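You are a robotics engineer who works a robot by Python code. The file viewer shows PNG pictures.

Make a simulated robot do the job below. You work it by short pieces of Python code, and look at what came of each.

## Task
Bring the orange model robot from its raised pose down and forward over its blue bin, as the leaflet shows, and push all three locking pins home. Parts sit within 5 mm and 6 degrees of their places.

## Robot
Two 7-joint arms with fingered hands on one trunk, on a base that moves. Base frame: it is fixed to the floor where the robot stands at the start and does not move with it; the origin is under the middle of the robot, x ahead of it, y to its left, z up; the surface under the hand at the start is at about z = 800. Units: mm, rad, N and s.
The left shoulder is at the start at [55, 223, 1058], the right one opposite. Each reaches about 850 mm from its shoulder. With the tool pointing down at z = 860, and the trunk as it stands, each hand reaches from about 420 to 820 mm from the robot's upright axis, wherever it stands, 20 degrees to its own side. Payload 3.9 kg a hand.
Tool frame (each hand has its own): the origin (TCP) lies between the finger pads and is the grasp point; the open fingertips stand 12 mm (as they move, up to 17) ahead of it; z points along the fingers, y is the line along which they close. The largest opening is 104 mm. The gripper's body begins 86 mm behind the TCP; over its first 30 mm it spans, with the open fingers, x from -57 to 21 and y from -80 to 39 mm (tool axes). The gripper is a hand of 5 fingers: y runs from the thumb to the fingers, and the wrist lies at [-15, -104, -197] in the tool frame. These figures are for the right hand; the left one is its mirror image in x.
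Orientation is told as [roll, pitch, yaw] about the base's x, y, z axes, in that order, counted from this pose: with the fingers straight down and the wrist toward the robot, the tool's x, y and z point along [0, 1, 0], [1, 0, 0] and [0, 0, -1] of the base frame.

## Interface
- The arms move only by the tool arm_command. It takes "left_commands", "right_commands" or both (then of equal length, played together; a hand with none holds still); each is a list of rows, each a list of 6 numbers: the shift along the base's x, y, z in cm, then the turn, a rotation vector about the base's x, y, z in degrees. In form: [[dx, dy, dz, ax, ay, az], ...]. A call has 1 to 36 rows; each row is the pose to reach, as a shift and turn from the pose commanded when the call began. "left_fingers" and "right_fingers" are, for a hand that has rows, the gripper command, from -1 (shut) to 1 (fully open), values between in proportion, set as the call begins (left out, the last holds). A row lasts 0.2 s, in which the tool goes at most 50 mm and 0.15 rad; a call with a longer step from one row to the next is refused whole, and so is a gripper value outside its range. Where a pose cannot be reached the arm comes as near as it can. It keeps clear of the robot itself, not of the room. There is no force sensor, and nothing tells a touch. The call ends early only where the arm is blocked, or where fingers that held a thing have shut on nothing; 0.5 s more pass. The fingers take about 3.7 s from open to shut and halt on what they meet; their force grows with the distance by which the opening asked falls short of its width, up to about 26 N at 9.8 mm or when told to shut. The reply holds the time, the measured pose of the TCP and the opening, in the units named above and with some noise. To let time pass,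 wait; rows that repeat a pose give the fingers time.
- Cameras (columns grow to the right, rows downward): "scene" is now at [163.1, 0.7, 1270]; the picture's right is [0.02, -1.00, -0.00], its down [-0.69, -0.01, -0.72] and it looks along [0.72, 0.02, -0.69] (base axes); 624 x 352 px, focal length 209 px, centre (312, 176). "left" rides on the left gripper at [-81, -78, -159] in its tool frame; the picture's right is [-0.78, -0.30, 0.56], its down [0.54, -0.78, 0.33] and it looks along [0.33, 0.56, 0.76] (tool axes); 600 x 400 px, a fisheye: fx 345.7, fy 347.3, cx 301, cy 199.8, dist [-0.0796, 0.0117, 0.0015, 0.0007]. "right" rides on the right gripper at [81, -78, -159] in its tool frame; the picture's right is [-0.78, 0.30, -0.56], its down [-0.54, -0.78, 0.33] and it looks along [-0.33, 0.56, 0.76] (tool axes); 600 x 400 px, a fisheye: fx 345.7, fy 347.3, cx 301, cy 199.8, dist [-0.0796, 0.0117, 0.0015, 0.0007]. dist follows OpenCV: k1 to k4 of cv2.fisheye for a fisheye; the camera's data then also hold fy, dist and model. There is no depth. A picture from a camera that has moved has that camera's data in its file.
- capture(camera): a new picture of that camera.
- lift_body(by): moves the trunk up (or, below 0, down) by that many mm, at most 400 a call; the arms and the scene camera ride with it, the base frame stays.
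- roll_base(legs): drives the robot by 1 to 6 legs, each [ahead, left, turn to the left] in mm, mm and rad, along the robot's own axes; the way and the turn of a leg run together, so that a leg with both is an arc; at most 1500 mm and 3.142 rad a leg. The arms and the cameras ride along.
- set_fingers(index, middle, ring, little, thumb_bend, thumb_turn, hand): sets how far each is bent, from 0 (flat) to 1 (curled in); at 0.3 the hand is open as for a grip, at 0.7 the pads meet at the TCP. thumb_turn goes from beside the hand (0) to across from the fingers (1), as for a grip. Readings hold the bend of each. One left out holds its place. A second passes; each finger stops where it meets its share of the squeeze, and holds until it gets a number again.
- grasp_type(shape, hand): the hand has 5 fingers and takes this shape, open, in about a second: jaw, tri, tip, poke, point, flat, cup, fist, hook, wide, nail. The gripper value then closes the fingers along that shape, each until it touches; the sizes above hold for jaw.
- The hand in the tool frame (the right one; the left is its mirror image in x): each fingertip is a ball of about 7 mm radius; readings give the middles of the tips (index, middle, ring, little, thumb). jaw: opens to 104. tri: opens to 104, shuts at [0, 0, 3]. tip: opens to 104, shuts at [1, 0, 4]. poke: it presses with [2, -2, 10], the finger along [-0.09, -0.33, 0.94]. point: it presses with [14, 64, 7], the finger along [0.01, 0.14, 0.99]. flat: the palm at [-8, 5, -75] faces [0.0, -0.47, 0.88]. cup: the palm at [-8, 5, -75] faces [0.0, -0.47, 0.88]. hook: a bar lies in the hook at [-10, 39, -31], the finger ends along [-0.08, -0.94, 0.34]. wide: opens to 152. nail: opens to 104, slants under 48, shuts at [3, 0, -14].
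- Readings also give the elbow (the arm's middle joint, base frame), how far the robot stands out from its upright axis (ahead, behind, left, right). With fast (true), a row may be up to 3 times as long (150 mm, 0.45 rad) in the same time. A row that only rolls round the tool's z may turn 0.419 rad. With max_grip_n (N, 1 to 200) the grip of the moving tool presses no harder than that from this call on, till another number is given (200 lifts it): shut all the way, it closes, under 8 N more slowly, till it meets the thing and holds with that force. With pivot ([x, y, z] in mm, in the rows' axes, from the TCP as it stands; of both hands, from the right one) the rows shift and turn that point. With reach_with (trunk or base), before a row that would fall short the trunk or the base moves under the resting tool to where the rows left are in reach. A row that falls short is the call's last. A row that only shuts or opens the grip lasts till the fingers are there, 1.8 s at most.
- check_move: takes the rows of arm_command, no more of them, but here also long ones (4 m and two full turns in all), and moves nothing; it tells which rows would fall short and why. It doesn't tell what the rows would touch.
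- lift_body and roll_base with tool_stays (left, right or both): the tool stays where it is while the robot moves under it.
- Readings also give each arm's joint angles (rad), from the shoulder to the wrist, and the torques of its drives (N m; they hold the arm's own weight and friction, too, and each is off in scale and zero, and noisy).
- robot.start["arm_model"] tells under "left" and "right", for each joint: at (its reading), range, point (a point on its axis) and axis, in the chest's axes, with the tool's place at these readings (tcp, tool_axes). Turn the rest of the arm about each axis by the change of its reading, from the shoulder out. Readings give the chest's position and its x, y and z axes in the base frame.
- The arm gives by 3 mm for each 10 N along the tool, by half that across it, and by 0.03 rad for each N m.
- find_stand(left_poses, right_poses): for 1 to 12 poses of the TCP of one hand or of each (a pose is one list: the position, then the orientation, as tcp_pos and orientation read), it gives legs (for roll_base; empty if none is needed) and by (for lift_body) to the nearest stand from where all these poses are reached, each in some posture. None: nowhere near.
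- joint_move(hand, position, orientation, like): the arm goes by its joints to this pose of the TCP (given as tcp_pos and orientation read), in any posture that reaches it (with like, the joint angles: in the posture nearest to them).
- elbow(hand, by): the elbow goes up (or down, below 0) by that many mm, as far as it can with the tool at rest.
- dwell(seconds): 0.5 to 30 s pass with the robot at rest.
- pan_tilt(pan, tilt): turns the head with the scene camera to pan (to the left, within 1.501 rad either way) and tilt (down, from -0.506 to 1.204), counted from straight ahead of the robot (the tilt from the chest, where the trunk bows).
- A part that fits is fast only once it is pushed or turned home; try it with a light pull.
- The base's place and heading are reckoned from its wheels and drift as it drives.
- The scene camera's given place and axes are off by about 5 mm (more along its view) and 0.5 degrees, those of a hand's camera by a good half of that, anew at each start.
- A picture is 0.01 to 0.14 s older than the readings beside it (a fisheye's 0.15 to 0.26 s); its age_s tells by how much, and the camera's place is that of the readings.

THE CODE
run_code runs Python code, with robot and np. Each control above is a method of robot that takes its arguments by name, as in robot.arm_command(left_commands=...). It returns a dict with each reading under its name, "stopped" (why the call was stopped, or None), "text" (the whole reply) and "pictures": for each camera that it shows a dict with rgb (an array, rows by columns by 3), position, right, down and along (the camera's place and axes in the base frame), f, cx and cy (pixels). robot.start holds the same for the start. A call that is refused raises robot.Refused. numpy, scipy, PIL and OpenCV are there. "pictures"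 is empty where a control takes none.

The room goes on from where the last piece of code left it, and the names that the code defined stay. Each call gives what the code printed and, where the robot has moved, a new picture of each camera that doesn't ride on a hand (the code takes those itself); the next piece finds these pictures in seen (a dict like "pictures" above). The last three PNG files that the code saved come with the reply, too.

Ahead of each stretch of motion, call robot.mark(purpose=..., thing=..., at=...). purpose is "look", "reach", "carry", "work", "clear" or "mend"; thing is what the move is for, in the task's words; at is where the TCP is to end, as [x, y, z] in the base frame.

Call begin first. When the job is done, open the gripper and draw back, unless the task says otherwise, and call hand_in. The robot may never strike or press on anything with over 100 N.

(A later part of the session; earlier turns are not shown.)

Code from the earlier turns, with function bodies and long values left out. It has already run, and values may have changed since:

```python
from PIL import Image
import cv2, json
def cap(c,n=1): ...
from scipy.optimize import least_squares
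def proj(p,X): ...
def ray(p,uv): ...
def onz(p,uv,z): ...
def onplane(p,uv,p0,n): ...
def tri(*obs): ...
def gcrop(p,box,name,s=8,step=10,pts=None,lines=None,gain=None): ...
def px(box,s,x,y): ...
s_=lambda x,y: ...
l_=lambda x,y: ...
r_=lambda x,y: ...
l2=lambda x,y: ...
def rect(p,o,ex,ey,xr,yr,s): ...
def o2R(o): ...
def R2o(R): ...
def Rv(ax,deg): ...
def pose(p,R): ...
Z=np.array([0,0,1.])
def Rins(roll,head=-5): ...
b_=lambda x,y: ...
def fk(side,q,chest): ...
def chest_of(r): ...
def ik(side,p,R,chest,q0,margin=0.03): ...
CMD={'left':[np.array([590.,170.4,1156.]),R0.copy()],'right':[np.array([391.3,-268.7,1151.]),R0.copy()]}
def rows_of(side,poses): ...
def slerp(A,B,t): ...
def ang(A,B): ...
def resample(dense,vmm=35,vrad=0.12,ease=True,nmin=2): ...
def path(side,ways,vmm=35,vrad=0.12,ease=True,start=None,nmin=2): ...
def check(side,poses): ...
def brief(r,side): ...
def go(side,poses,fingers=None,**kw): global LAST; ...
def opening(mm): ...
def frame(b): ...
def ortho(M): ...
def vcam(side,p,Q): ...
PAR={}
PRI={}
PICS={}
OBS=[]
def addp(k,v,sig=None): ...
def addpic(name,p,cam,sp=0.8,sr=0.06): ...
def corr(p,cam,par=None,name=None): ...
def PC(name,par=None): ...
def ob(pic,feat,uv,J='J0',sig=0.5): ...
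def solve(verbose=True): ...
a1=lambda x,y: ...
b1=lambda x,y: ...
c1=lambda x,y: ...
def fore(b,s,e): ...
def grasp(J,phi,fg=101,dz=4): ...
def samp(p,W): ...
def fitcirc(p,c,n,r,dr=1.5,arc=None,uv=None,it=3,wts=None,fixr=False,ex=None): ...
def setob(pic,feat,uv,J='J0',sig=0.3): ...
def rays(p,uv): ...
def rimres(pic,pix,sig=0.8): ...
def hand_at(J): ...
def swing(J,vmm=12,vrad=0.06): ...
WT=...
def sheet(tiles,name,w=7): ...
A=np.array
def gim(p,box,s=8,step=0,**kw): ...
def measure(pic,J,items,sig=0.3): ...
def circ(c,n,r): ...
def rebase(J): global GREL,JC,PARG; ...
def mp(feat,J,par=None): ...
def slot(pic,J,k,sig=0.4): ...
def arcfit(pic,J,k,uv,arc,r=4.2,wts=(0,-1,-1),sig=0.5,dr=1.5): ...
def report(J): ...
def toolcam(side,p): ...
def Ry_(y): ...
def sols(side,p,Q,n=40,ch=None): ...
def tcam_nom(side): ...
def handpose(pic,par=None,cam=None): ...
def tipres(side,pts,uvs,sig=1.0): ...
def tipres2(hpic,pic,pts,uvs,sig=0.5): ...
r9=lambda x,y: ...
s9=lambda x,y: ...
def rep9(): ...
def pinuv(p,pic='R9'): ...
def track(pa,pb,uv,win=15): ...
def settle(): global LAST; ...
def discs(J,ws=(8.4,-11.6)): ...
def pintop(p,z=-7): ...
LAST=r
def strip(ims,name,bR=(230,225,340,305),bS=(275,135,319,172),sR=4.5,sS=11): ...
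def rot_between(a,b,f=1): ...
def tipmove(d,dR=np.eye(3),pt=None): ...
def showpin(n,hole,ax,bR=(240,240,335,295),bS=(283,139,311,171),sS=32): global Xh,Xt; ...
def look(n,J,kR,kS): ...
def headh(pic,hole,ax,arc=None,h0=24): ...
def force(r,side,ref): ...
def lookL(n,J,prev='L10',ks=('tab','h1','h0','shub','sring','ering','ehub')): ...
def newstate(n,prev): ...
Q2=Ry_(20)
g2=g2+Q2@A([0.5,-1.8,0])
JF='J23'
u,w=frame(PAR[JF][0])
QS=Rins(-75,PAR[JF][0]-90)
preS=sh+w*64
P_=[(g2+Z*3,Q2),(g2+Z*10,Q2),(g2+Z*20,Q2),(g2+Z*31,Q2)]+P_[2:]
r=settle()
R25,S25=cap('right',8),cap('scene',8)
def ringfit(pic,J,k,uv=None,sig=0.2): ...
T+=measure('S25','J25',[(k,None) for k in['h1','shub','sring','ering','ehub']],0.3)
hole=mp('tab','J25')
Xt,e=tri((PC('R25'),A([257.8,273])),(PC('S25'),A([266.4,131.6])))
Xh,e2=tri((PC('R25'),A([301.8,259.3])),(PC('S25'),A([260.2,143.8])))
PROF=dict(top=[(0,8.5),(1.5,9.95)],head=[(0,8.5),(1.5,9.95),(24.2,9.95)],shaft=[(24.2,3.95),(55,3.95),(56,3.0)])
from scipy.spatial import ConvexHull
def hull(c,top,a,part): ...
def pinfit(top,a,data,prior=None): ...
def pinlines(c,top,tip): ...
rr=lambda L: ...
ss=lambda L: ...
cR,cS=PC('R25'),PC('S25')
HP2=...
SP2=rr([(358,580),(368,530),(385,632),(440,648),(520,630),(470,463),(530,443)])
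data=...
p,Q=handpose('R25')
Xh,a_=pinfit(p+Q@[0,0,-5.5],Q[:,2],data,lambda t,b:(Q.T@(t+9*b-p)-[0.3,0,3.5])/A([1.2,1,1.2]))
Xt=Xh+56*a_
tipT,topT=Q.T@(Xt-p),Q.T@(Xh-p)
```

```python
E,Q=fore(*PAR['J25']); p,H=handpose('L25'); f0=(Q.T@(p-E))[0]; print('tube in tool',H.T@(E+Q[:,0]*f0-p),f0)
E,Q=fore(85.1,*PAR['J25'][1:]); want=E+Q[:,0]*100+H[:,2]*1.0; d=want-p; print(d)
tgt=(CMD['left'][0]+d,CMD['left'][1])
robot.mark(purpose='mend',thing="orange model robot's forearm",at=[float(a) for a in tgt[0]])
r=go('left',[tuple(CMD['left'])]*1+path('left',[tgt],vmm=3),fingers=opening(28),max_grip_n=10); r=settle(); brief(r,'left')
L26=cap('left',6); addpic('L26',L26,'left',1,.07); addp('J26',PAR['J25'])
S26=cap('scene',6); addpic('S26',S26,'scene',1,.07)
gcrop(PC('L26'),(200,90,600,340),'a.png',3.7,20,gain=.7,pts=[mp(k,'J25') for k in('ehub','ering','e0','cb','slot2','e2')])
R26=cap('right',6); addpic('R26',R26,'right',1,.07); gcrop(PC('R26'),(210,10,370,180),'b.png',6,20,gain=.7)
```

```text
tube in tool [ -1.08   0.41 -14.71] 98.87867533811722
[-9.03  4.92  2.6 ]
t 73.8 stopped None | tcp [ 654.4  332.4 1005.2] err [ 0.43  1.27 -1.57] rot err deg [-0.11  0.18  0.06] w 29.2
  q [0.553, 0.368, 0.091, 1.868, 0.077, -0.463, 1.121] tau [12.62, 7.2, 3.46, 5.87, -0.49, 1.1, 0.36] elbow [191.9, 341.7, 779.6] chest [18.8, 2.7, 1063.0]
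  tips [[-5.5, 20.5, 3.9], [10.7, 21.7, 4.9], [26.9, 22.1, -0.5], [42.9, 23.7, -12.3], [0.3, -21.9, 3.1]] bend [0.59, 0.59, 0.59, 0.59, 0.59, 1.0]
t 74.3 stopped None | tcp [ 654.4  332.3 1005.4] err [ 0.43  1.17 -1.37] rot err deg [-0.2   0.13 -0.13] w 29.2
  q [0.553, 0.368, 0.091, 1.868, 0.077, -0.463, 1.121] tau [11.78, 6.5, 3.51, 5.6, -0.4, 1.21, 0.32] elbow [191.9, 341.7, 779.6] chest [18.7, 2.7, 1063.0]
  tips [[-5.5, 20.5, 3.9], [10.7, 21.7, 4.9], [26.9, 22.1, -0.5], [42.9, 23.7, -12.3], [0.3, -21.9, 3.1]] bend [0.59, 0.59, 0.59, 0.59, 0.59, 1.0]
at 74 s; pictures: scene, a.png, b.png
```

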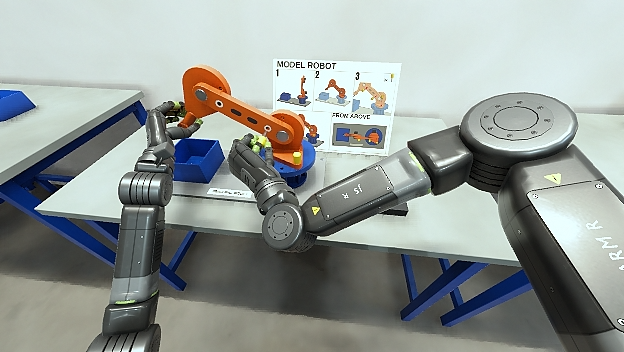

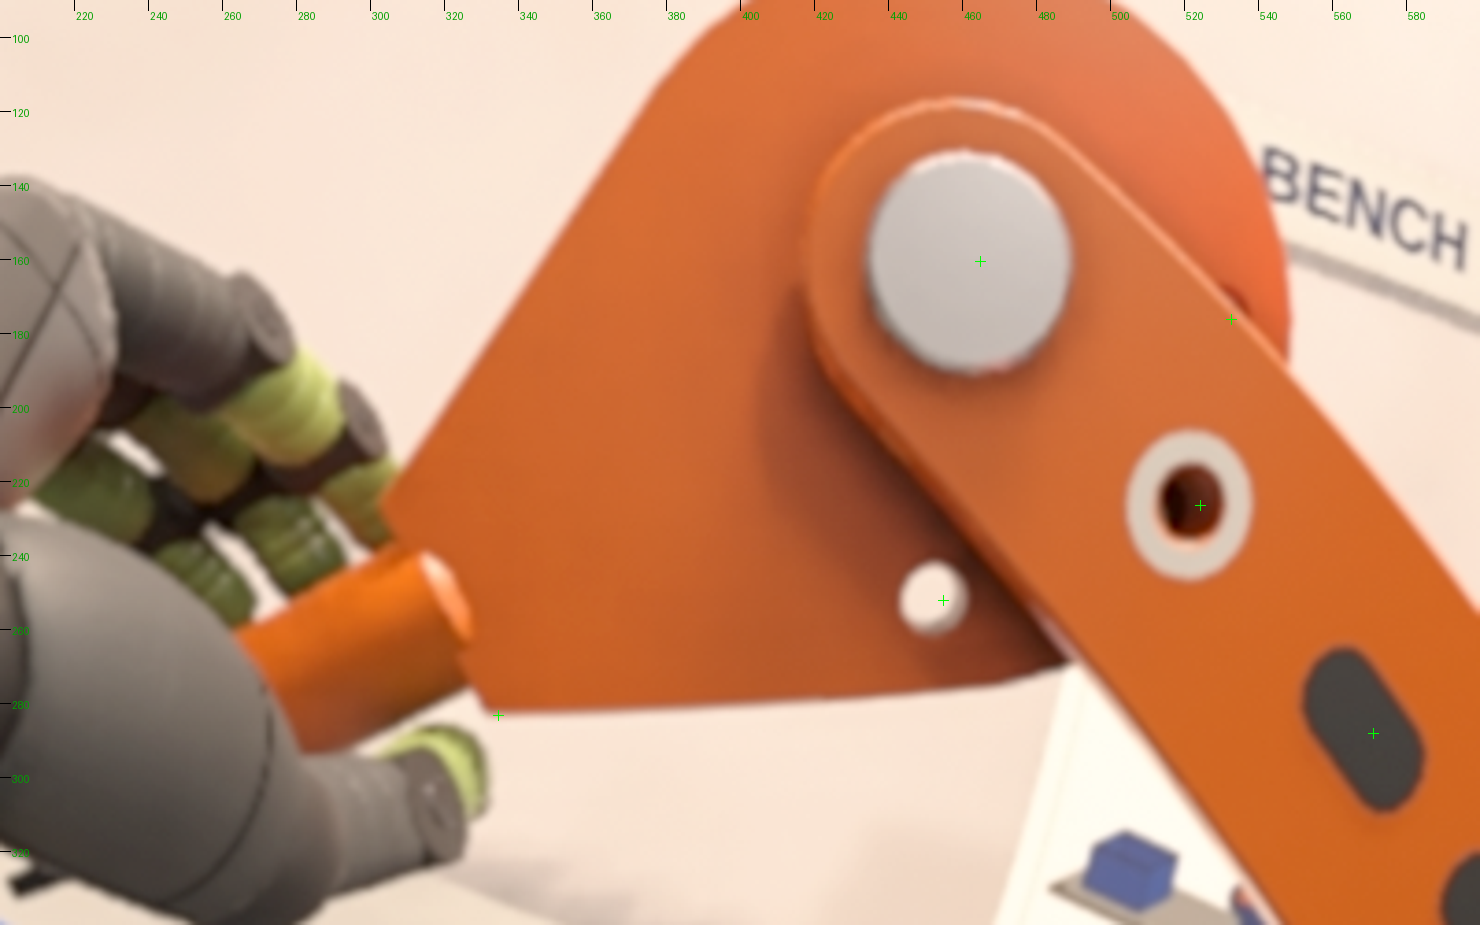

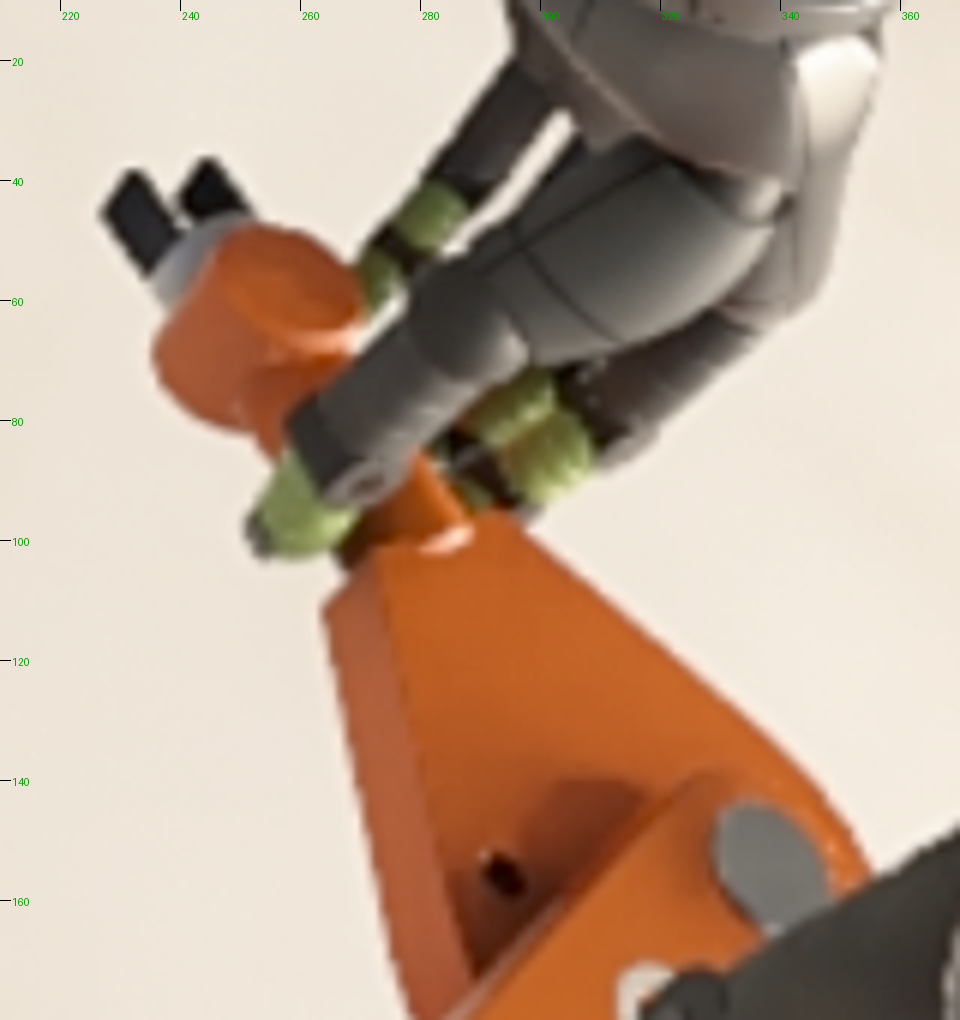

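```python
def measL(n,J,guess):
    T=measure('L'+n,J,[('ehub',guess['ehub']),('ering',guess['ering'])])
    arcfit('L'+n,J,'e0',guess['e0'],None,r=4.1,dr=1); ob('L'+n,'cb',guess['cb'],J,0.8)
    solve(False); slot('L'+n,J,'slot2'); slot('L'+n,J,'slot2')
def slot(pic,J,k,sig=0.4):
    c=PC(pic); u,w=frame(PAR[J][0]); o=mp(k,J); a=mp('ering',J)-mp('sring',J); a/=np.linalg.norm(a); b=np.cross(w,a)
    ones=dict(c); ones['rgb']=np.full_like(c['rgb'],255)
    for _ in range(4):
        I=rect(c,o,a,b,(-18,18),(-11,11),4)[...,0].astype(float); ok=cv2.erode(rect(ones,o,a,b,(-18,18),(-11,11),4)[...,0],np.ones((7,7)))>250
        hi=np.percentile(I[ok],80); lo=np.percentile(I[ok],10)
        m=np.clip((0.75*hi+0.25*lo-I)/(0.5*(hi-lo)),0,1)*ok; yy,xx=np.mgrid[:m.shape[0],:m.shape[1]]
        o=o+a*((m*(xx+.5)).sum()/m.sum()/4-18)+b*(11-(m*(yy+.5)).sum()/m.sum()/4)
    setob(pic,k,proj(c,o)[0],J,sig)
q_=lambda x,y:px((200,90),3.7,x,y)
def measRS(n,J):
    ringfit('R'+n,J,'sring'); measure('R'+n,J,[('shub',None)])
    measure('S'+n,J,[(k,None) for k in['h1','shub','sring','ering','ehub']],0.3); slot('S'+n,J,'slot1'); slot('S'+n,J,'slot2')
measRS('26','J26'); measL('26','J26',dict(ehub=q_(970,262),ering=q_(1189,505),e0=q_(933,598),cb=q_(485,712)))
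solve(False); report('J26')
E,Q=fore(*PAR['J26']); p,H=handpose('L26'); f0=(Q.T@(p-E))[0]; tube=H.T@(E+Q[:,0]*f0-p); print('tube in tool',tube,f0)
```

```text
R26 sring [248.24 277.02] 8.55 0.23
R26 shub [219.71 318.49] r 15.5 rms 0.27
S26 h1 [281.74 168.56] r 3.52 rms 0.44
S26 shub [282.37 136.33] r 15.93 rms 0.41
S26 sring [267.81 128.52] r 8.5 rms 0.32
S26 ering [219.27 103.89] r 8.54 rms 0.24
S26 ehub [201.13  95.16] r 13.09 rms 0.27
L26 ehub [462.15 160.28] r 13.13 rms 0.19
L26 ering [521.81 226.47] r 8.72 rms 0.04
L26 e0 [451.52 250.88] 3.9901891537451024 0.23247812139018217
cost 149.5 dof 611
cost 149.5 dof 613
J26 [85.85 61.11 46.28] misalign base [0.93] sh 1.11 el [4.76] | from start 71.05813950868719 60.90743963698396 49.97049989961082
{'tab': [575.4, 56.3, 923.0], 'sring': [608.2, 127.4, 999.9], 'ering': [615.8, 232.4, 1058.0]}
tube in tool [-0.22  0.34 -2.83] 96.85943619921868
at 74 s; pictures: none, as the robot has not moved
```

```python
rebase('J26')
Je=A([85.5,60.1,50.0])
robot.mark(purpose='work',thing="orange model robot",at=[float(a) for a in hand_at(Je)[0]])
r=go('left',[tuple(CMD['left'])],fingers=-1,max_grip_n=10)
r=go('left',swing(Je,3,0.02)); JC=Je; r=settle()
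def lookall(n,Jinit,prevL):
    addp('J'+n,Jinit)
    for k,c in [('L','left'),('R','right'),('S','scene')]: addpic(k+n,cap(c,6),c,1,.07)
    g={o[1]:o[2] for o in OBS if o[0]==prevL}; pa,a=PICS[prevL][0],PICS['L'+n][0]
    measRS(n,'J'+n); measL(n,'J'+n,{k:track(pa,a,[g[k]],wn)[0] for k,wn in [('ehub',81),('ering',51),('e0',31),('cb',21)]})
    solve(False); report('J'+n)
lookall('27',Je,'L26')
gcrop(PC('L27'),(200,90,600,340),'a.png',3.7,20,gain=.7,pts=[mp(k,'J27') for k in('ehub','ering','e0','cb','slot2','e2')])
```

```text
t 75.6 stopped None | tcp [ 654.4  332.2 1004.9] err [ 0.43  1.07 -1.87] rot err deg [ 0.13  0.14 -0.03] w 18.9
  q [0.553, 0.367, 0.091, 1.871, 0.075, -0.464, 1.119] tau [12.03, 6.18, 2.92, 7.53, -0.03, 1.51, 0.43] elbow [191.9, 341.7, 779.6] chest [19.3, 3.0, 1063.0]
  tips [[-6.5, 15.0, 3.5], [10.6, 15.3, 4.1], [28.5, 15.7, -0.3], [42.6, 17.6, -12.1], [0.0, -19.9, 2.2]] bend [0.64, 0.64, 0.63, 0.63, 0.62, 1.0]
t 77.1 stopped None | tcp [ 655.6  327.3 1004.3] err [ 0.65  2.76 -1.42] rot err deg [0.14 0.17 0.42] w 18.4
  q [0.555, 0.314, 0.105, 1.876, 0.061, -0.483, 1.136] tau [14.95, 5.23, 0.51, 10.09, 0.38, 2.56, 0.45] elbow [196.2, 326.0, 775.5] chest [18.7, 1.8, 1061.8]
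  tips [[-6.5, 15.0, 3.5], [10.6, 15.3, 4.1], [28.5, 15.7, -0.3], [42.6, 17.6, -12.1], [1.0, -18.0, 2.9]] bend [0.64, 0.64, 0.63, 0.63, 0.62, 1.0]
R27 sring [248.25 277.61] 8.62 0.25
R27 shub [219.66 319.19] r 15.53 rms 0.31
S27 h1 [282.38 168.57] r 3.67 rms 0.47
S27 shub [282.79 136.28] r 15.81 rms 0.26
S27 sring [268.16 128.37] r 8.54 rms 0.29
S27 ering [219.7  103.52] r 8.5 rms 0.18
S27 ehub [201.58  94.69] r 12.84 rms 0.42
L27 ehub [460.67 161.29] r 12.97 rms 0.14
L27 ering [517.11 231.74] r 8.61 rms 0.03
L27 e0 [450.67 251.98] 3.9441366716618402 0.21267656446103023
cost 159.2 dof 636
cost 159.6 dof 638
J27 [85.22 61.01 50.1 ] misalign base [0.31] sh 1.01 el [0.84] | from start 70.44344661657472 60.779740033449144 46.04226073524951
{'tab': [575.1, 56.9, 923.1], 'sring': [608.6, 127.6, 1000.0], 'ering': [617.4, 232.4, 1058.3]}
at 78 s; pictures: scene, a.png
```

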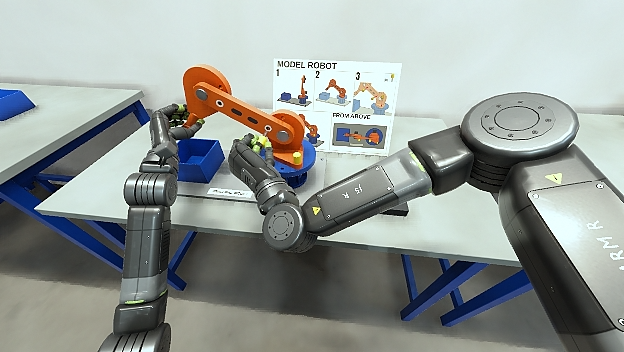

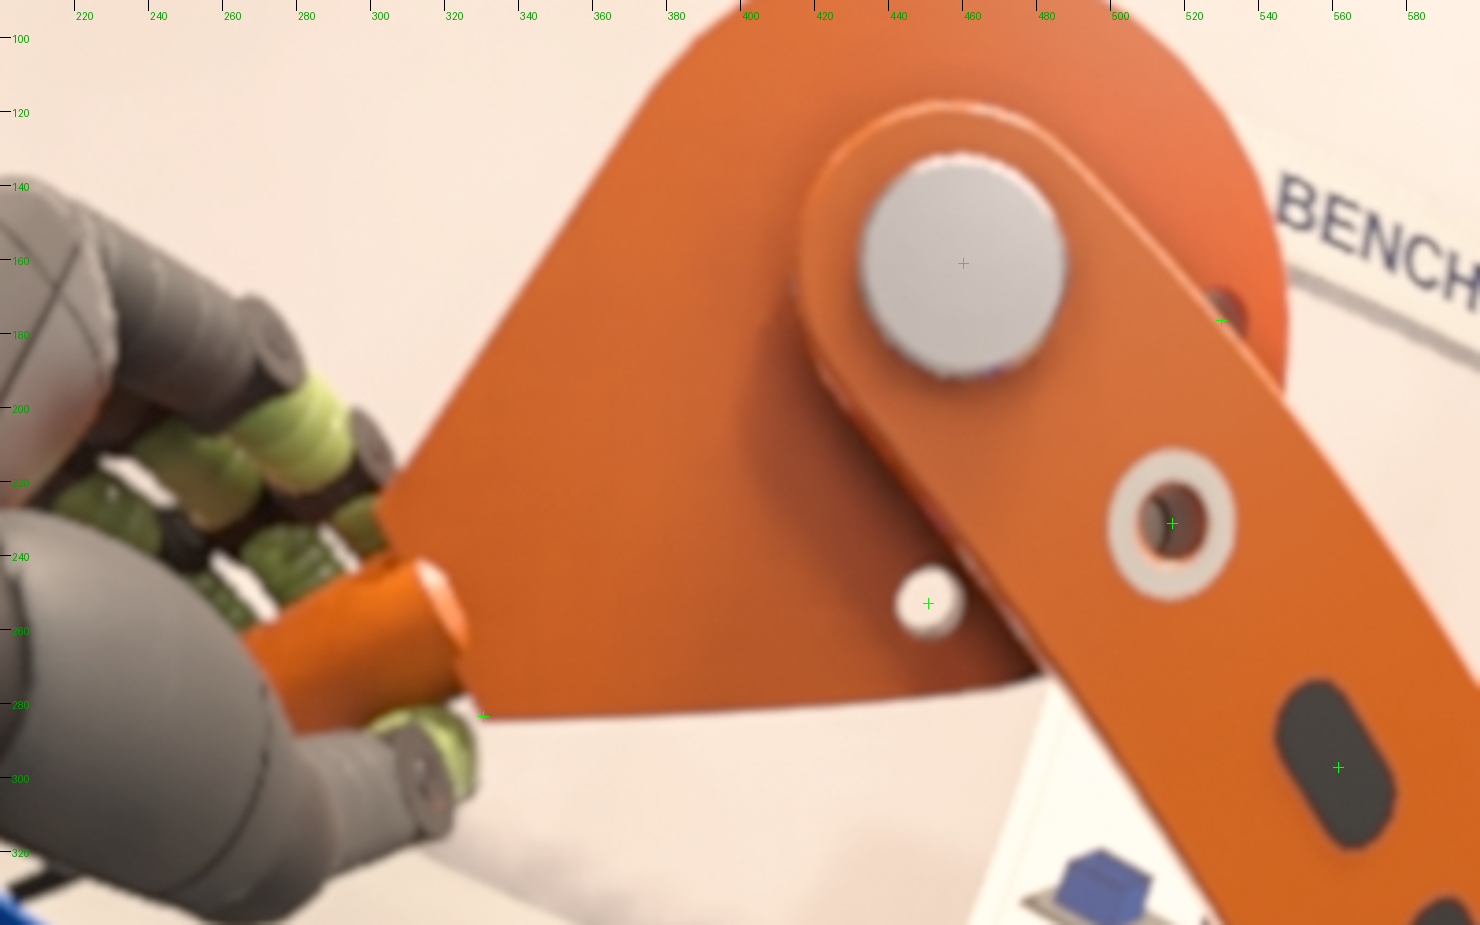

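```python
rebase('J27')
Jf=A([85.22,60.0,50.1])
robot.mark(purpose='work',thing="orange model robot",at=[float(a) for a in hand_at(Jf)[0]])
r=go('left',swing(Jf,2,0.02),max_grip_n=13); JC=Jf; r=settle()
lookall('28',Jf,'L27')
gcrop(PC('L28'),(420,190,560,290),'a.png',10,10,gain=.7)
```

```text
t 78.8 stopped None | tcp [ 654.7  324.  1005.7] err [-0.12  1.19 -3.1 ] rot err deg [0.19 0.03 0.18] w 17.6
  q [0.559, 0.314, 0.101, 1.88, 0.063, -0.489, 1.136] tau [13.49, 5.92, 1.79, 9.71, 0.37, 2.56, 0.52] elbow [193.5, 327.2, 775.8] chest [18.8, 1.7, 1061.9]
  tips [[-6.5, 15.0, 3.5], [10.6, 15.3, 4.1], [28.5, 15.7, -0.3], [42.7, 17.1, -12.2], [-0.3, -18.8, 3.3]] bend [0.64, 0.64, 0.64, 0.64, 0.62, 1.0]
R28 sring [249.17 278.11] 8.6 0.2
R28 shub [220.11 318.96] r 15.5 rms 0.31
S28 h1 [282.08 168.59] r 3.23 rms 0.43
S28 shub [282.66 136.26] r 15.78 rms 0.37
S28 sring [268.18 128.12] r 8.52 rms 0.29
S28 ering [219.81 102.5 ] r 8.49 rms 0.19
S28 ehub [201.73  93.35] r 13.04 rms 0.31
L28 ehub [460.51 159.83] r 13.22 rms 0.11
L28 ering [515.79 231.09] r 8.76 rms 0.03
L28 e0 [450.89 250.78] 4.04931604821042 0.1754124950898633
cost 165.2 dof 661
cost 165.7 dof 663
J28 [85.43 60.01 50.45] misalign base [0.55] sh 0.01 el [-0.51] | from start 70.68190749497123 59.76732491042023 44.69129668591276
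{'tab': [575.2, 56.6, 923.1], 'sring': [608.5, 127.1, 1000.7], 'ering': [616.8, 231.0, 1060.8]}
at 79 s; pictures: scene, a.png
```

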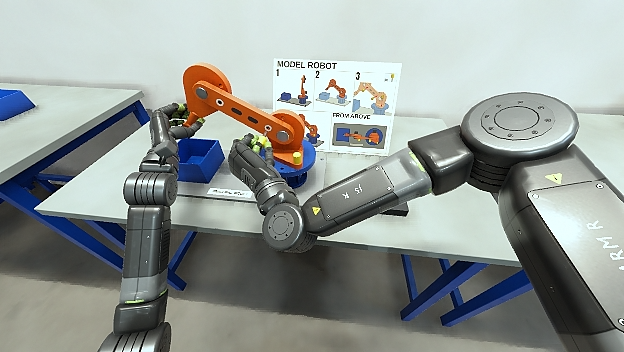

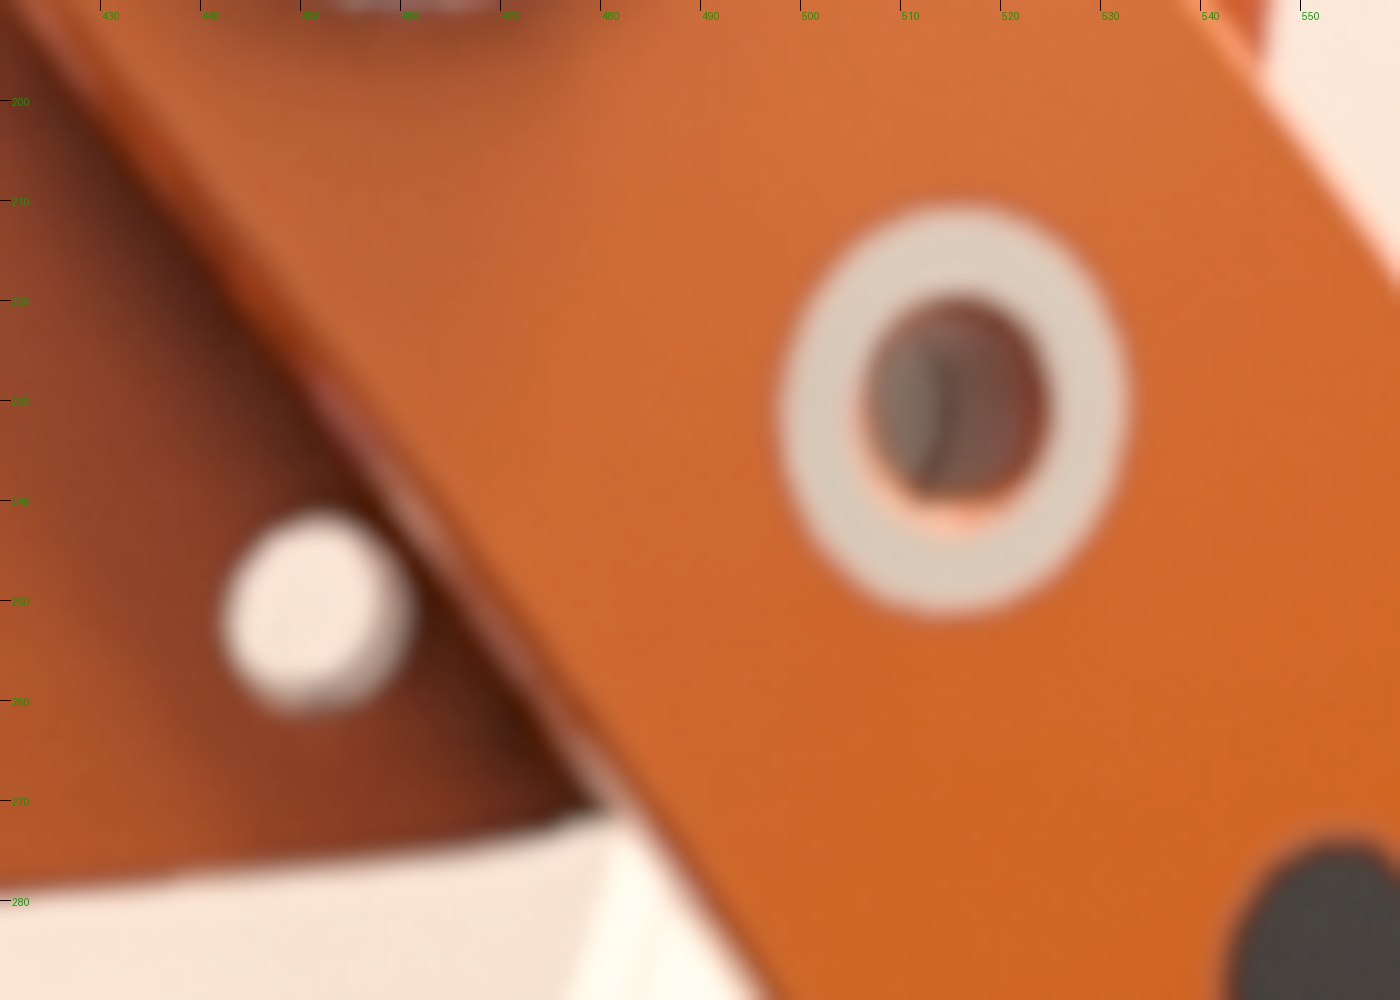

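```python
u,w=frame(PAR['J28'][0]); hole=mp('sring','J28')
p,Q=handpose('R28'); Xt,Xh=p+Q@tipT,p+Q@topT; print(Xt-hole)
tgt=tipmove(hole+w*3-Xt,rot_between(Xh-Xt,w))
robot.mark(purpose='carry',thing="second locking pin",at=[float(a) for a in tgt[0]])
r=go('right',path('right',[tgt],vmm=4,vrad=0.03),max_grip_n=6); r=settle(); refS=A(r['right_joint torques'])
addp('J29',PAR['J28']); PRI['J29']=(PAR['J28'].copy(),A([.3,.3,.5]))
for k,c in [('R','right'),('S','scene')]: addpic(k+'29',cap(c,8),c,1,.07)
def ringpart(pic,J,k,sig=0.2):
    c=PC(pic); w=frame(PAR[J][0])[1]; h=mp(k,J); ex=c['position']-h; ex-=w*(ex@w)
    f=fitcirc(c,h,w,8.6,dr=1.6,wts=WT[k],it=6,fixr=True,ex=ex,arc=[(-115,115)]); setob(pic,k,f['uv'],J,sig); print(pic,k,f['uv'],round(f['rms'],2)); return f
ringpart('R29','J29','sring'); ringpart('S29','J29','sring',0.25); measure('R29','J29',[('shub',None)])
measure('S29','J29',[(k,None) for k in['h1','shub','ering','ehub']],0.3); slot('S29','J29','slot2')
solve(False); report('J29'); hole=mp('sring','J29')
showpin('29',hole,w,(230,235,325,295),(252,118,282,150))
```

```text
[-14.87   2.74  -0.3 ]
t 80.9 stopped None | tcp [ 556.   130.7 1000.8] err [-0.75 -0.23 -0.26] rot err deg [-0.13  0.21 -0.03] w 10.8
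  q [1.955, 0.07, -1.986, 1.897, -0.188, -1.337, 0.721] tau [16.45, 1.29, 7.34, -1.41, -1.4, -0.9, 0.0] elbow [375.7, -227.3, 1120.0] chest [18.8, 1.6, 1061.9]
  tips [[9.6, 12.6, 4.2], [-8.6, 12.9, 5.4], [-24.7, -5.8, -62.9], [-36.5, -7.2, -68.3], [-0.4, -16.0, 3.1]] bend [0.65, 0.66, 1.0, 1.0, 0.65, 1.0]
R29 sring [256.08 272.61] 0.14
S29 sring [268.23 128.08] 0.29
R29 shub [224.63 315.28] r 15.81 rms 0.4
S29 h1 [282.18 168.6 ] r 3.14 rms 0.37
S29 shub [282.65 136.28] r 15.82 rms 0.4
S29 ering [219.81 102.51] r 8.5 rms 0.2
S29 ehub [201.72  93.36] r 13.01 rms 0.3
cost 168.6 dof 679
J29 [85.44 60.02 50.45] misalign base [0.57] sh 0.02 el [-0.5] | from start 70.69877752528224 59.78251656937437 44.70958448279167
{'tab': [575.2, 56.7, 923.2], 'sring': [608.4, 127.2, 1000.8], 'ering': [616.7, 231.0, 1060.9]}
hand-cmd [-1.92  0.01  0.46] tip-hole [-2.87 -0.28  0.46] top-hole [-58.67   4.37   0.47]
at 81 s; pictures: scene, a.png, b.png
```

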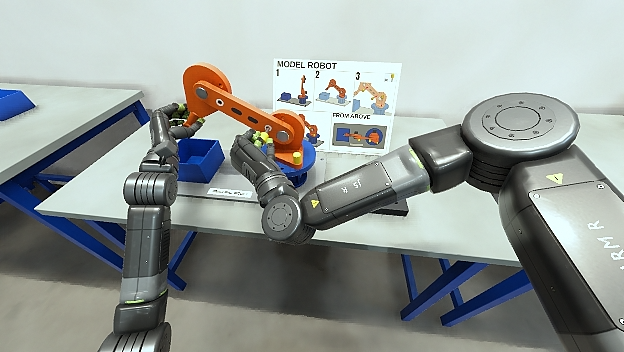

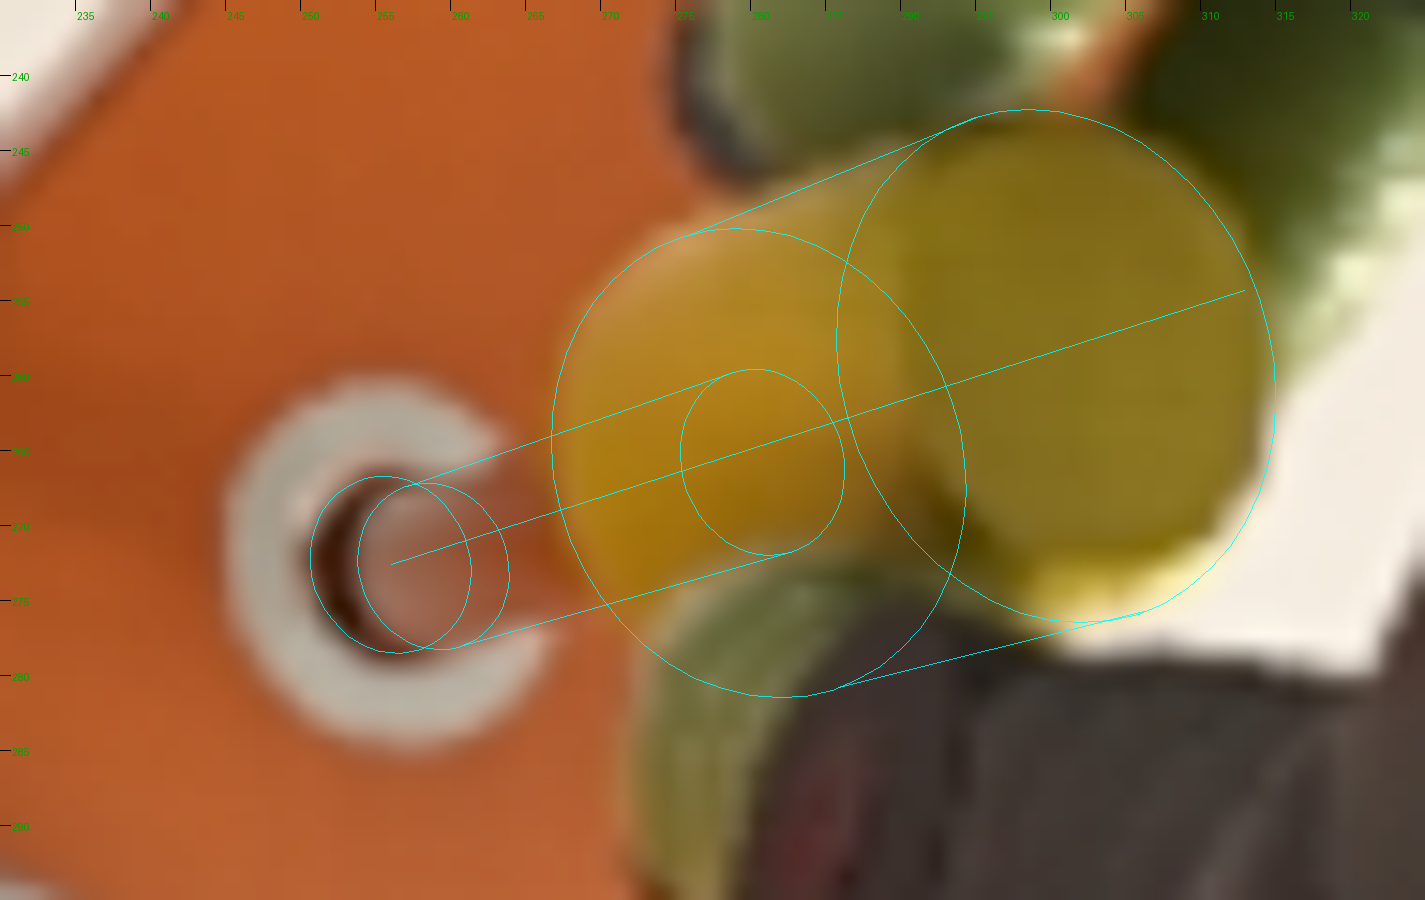

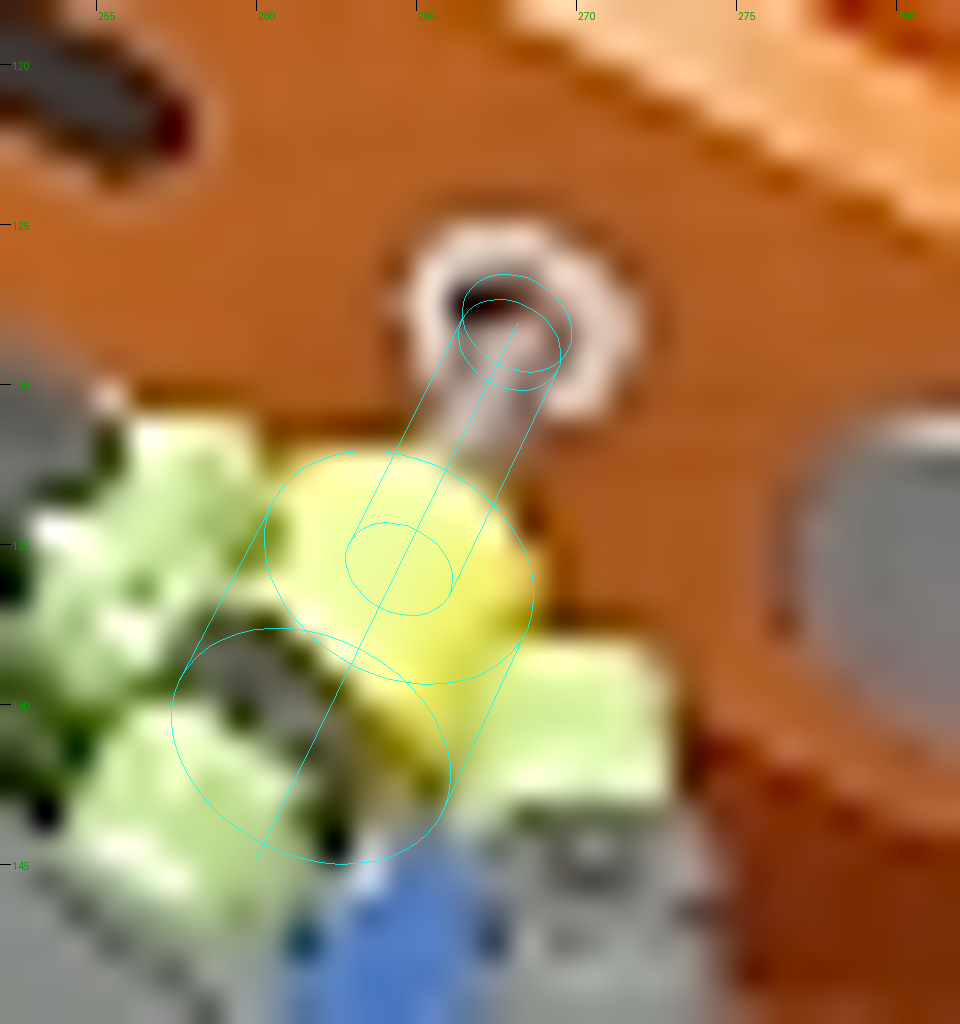

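```python
def yel(p):
    im=cv2.GaussianBlur(p['rgb'],(3,3),0).astype(float); R__,G__,B__=im[...,0],im[...,1],im[...,2]
    m=(R__>1.08*G__)&(R__<1.62*G__)&(B__<0.42*R__)&(R__>70)
    m[:232]=0;m[295:]=0;m[:,:255]=0;m[:,335:]=0
    n,lab,stt,cen=cv2.connectedComponentsWithStats(m.astype(np.uint8)); i=1+stt[1:,4].argmax(); return cen[i]
y0=yel(PICS['R29'][0]); print(y0)
t1=tipmove(A([0,0.45,-0.25])-w*13)
robot.mark(purpose='work',thing="second locking pin",at=[float(a) for a in t1[0]-w*23])
r=go('right',path('right',[tipmove(A([0,0.45,-0.25])-w*2),t1],vmm=3)); y1=yel(cap('right',3)); print(y1-y0,'F',force(r,'right',refS))
if np.linalg.norm(y1-y0)<2.2:
    r=go('right',path('right',[tipmove(-w*23)],vmm=4)); 
r=settle(); print('F',force(r,'right',refS))
def look2(n,Jp):
    addp('J'+n,PAR[Jp]); PRI['J'+n]=(PAR[Jp].copy(),A([.5,.5,.5]))
    for k,c in [('R','right'),('S','scene')]: addpic(k+n,cap(c,8),c,1,.07)
    measure('R'+n,'J'+n,[('shub',None)],0.15); measure('S'+n,'J'+n,[(k,None) for k in['h1','shub','ering','ehub']],0.3)
    solve(False); print(PAR['J'+n])
look2('30','J29'); hole=mp('sring','J30'); print(yel(PICS['R30'][0])-y0)
showpin('30',hole,w,(230,235,325,295),(252,118,282,150))
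```

```text
[290.85 260.49]
t 83.2 stopped None | tcp [ 569.6  129.  1001.4] err [-0.1  -1.34  0.59] rot err deg [-0.15  0.05  0.04] w 10.8
  q [1.948, 0.082, -1.988, 1.859, -0.204, -1.29, 0.728] tau [17.64, 2.05, 7.65, -1.32, -1.37, -0.95, -0.02] elbow [375.9, -229.8, 1120.7] chest [18.8, 1.5, 1061.9]
  tips [[9.6, 12.6, 4.2], [-8.6, 12.9, 5.4], [-24.7, -5.8, -62.9], [-36.5, -7.2, -68.3], [-0.4, -16.0, 3.1]] bend [0.65, 0.66, 1.0, 1.0, 0.65, 1.0]
[ 0.55 -0.04] F [0.54 0.02 0.17]
t 85.3 stopped None | tcp [ 590.6  127.5 1000.2] err [-2.03 -1.01 -0.61] rot err deg [-0.16 -0.06  0.12] w 11.0
  q [1.941, 0.084, -2.007, 1.787, -0.223, -1.223, 0.761] tau [17.07, 1.76, 7.11, -1.87, -0.96, -1.15, -0.03] elbow [377.9, -230.0, 1122.8] chest [18.2, 1.9, 1065.0]
  tips [[7.8, 12.5, 4.1], [-9.4, 11.7, 3.4], [-24.7, -5.8, -62.9], [-36.5, -7.2, -68.3], [-0.4, -16.0, 3.1]] bend [0.66, 0.66, 1.0, 1.0, 0.65, 1.0]
F [ 0.79 -1.18 -0.82]
R30 shub [248.1 314.5] r 15.51 rms 0.34
S30 h1 [282.56 167.75] r 6.97 rms 0.85
S30 shub [282.85 137.25] r 15.77 rms 0.39
S30 ering [220.46 103.49] r 8.54 rms 0.15
S30 ehub [202.53  94.28] r 12.92 rms 0.34
cost 181.5 dof 689
  big S30 h1 [-0.15  0.85]
[85.43 60.3  50.45]
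[10.38 -1.61]
hand-cmd [-0.16  0.3   0.35] tip-hole [34.77 -2.67  0.3 ] top-hole [-21.03   2.01   0.29]
at 86 s; pictures: scene, a.png, b.png
```

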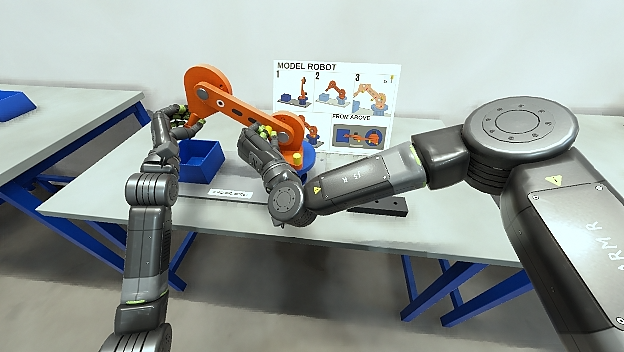

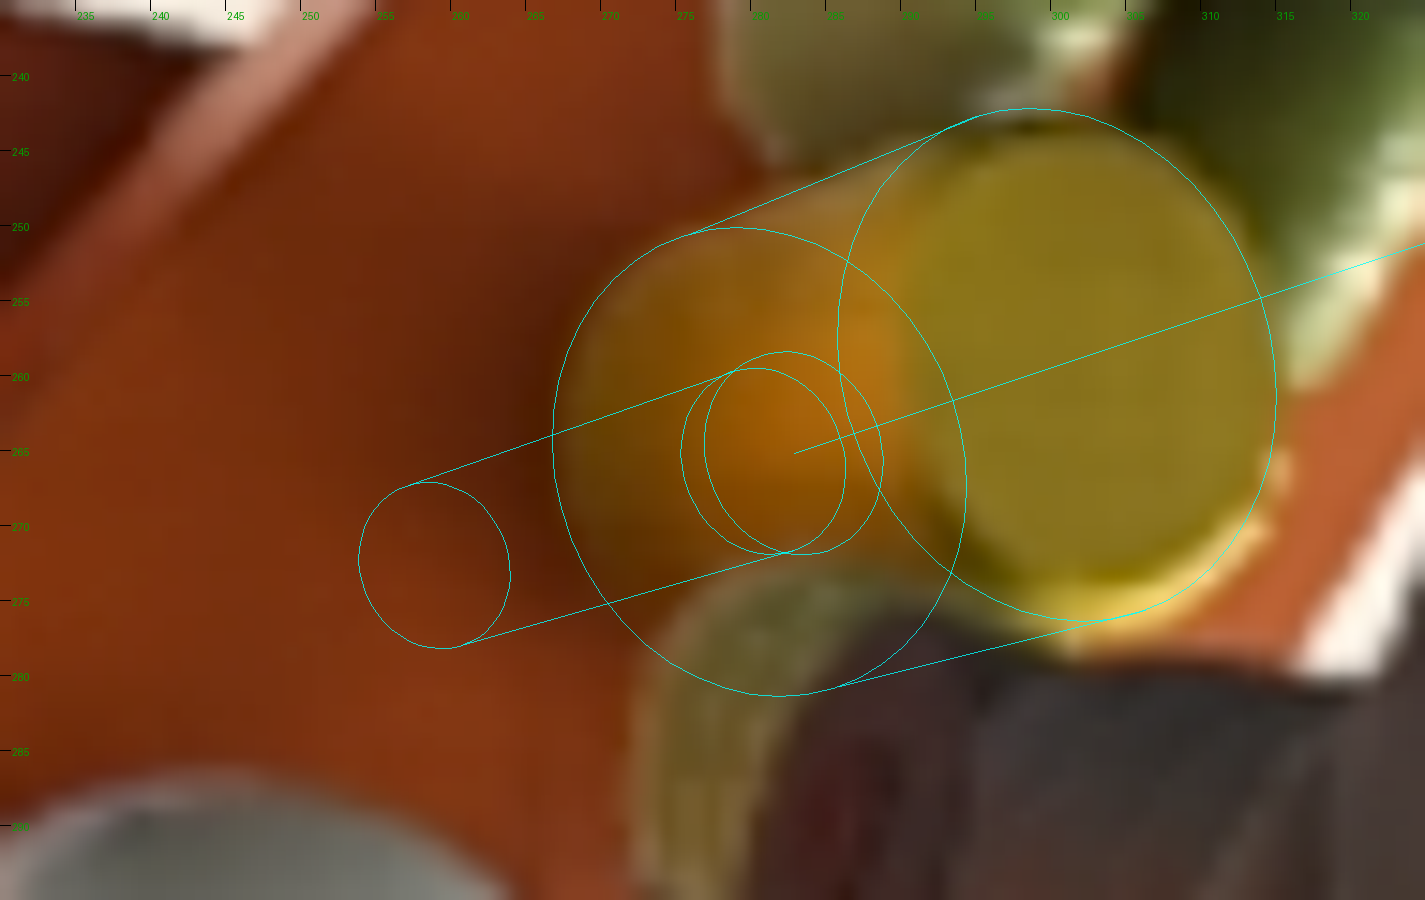

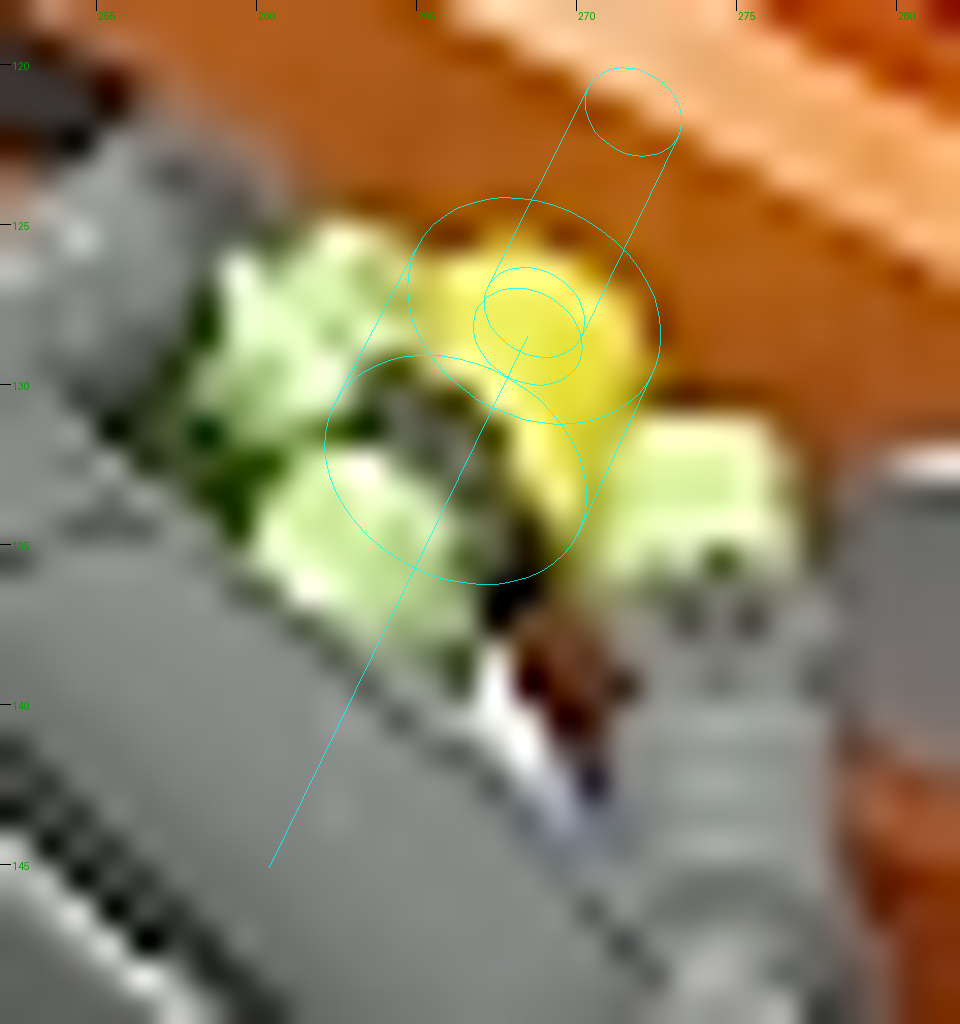

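```python
OBS[:]=[o for o in OBS if not(o[0]=='S30' and o[1]=='h1')]
refS=A(LAST['right_joint torques']); p_in=CMD['right'][0].copy()
t2=tipmove(-w*9)
robot.mark(purpose='work',thing="second locking pin",at=[float(a) for a in t2[0]])
r=go('right',path('right',[t2],vmm=2),max_grip_n=22); print('F',force(r,'right',refS))
Ra=cap('right',6); Sa=cap('scene',4)
out=Image.new('RGB',(1500,900))
out.paste(gim(PICS['R30'][0],(215,205,340,355),6,10,gain=.75),(0,0)); out.paste(gim(Ra,(215,205,340,355),6,10,gain=.75),(750,0)); out.save('a.png')
gcrop(Sa,(252,118,282,150),'b.png',28,5)
```

```text
t 87.4 stopped None | tcp [ 592.5  130.3 1001.3] err [-9.1   2.5   0.49] rot err deg [-0.26  0.06  0.5 ] w 10.6
  q [1.936, 0.082, -2.005, 1.77, -0.23, -1.204, 0.763] tau [17.14, 5.52, 6.51, -4.94, -0.25, -1.35, 0.03] elbow [376.5, -233.5, 1118.9] chest [15.1, 0.8, 1064.7]
  tips [[7.6, 10.6, 3.6], [-8.5, 10.7, 2.5], [-25.2, -4.1, -64.9], [-37.4, -5.1, -69.6], [-1.2, -14.7, 3.1]] bend [0.69, 0.68, 1.0, 1.0, 0.65, 1.0]
F [10.78  1.47 -1.76]
at 87 s; pictures: scene, a.png, b.png
```

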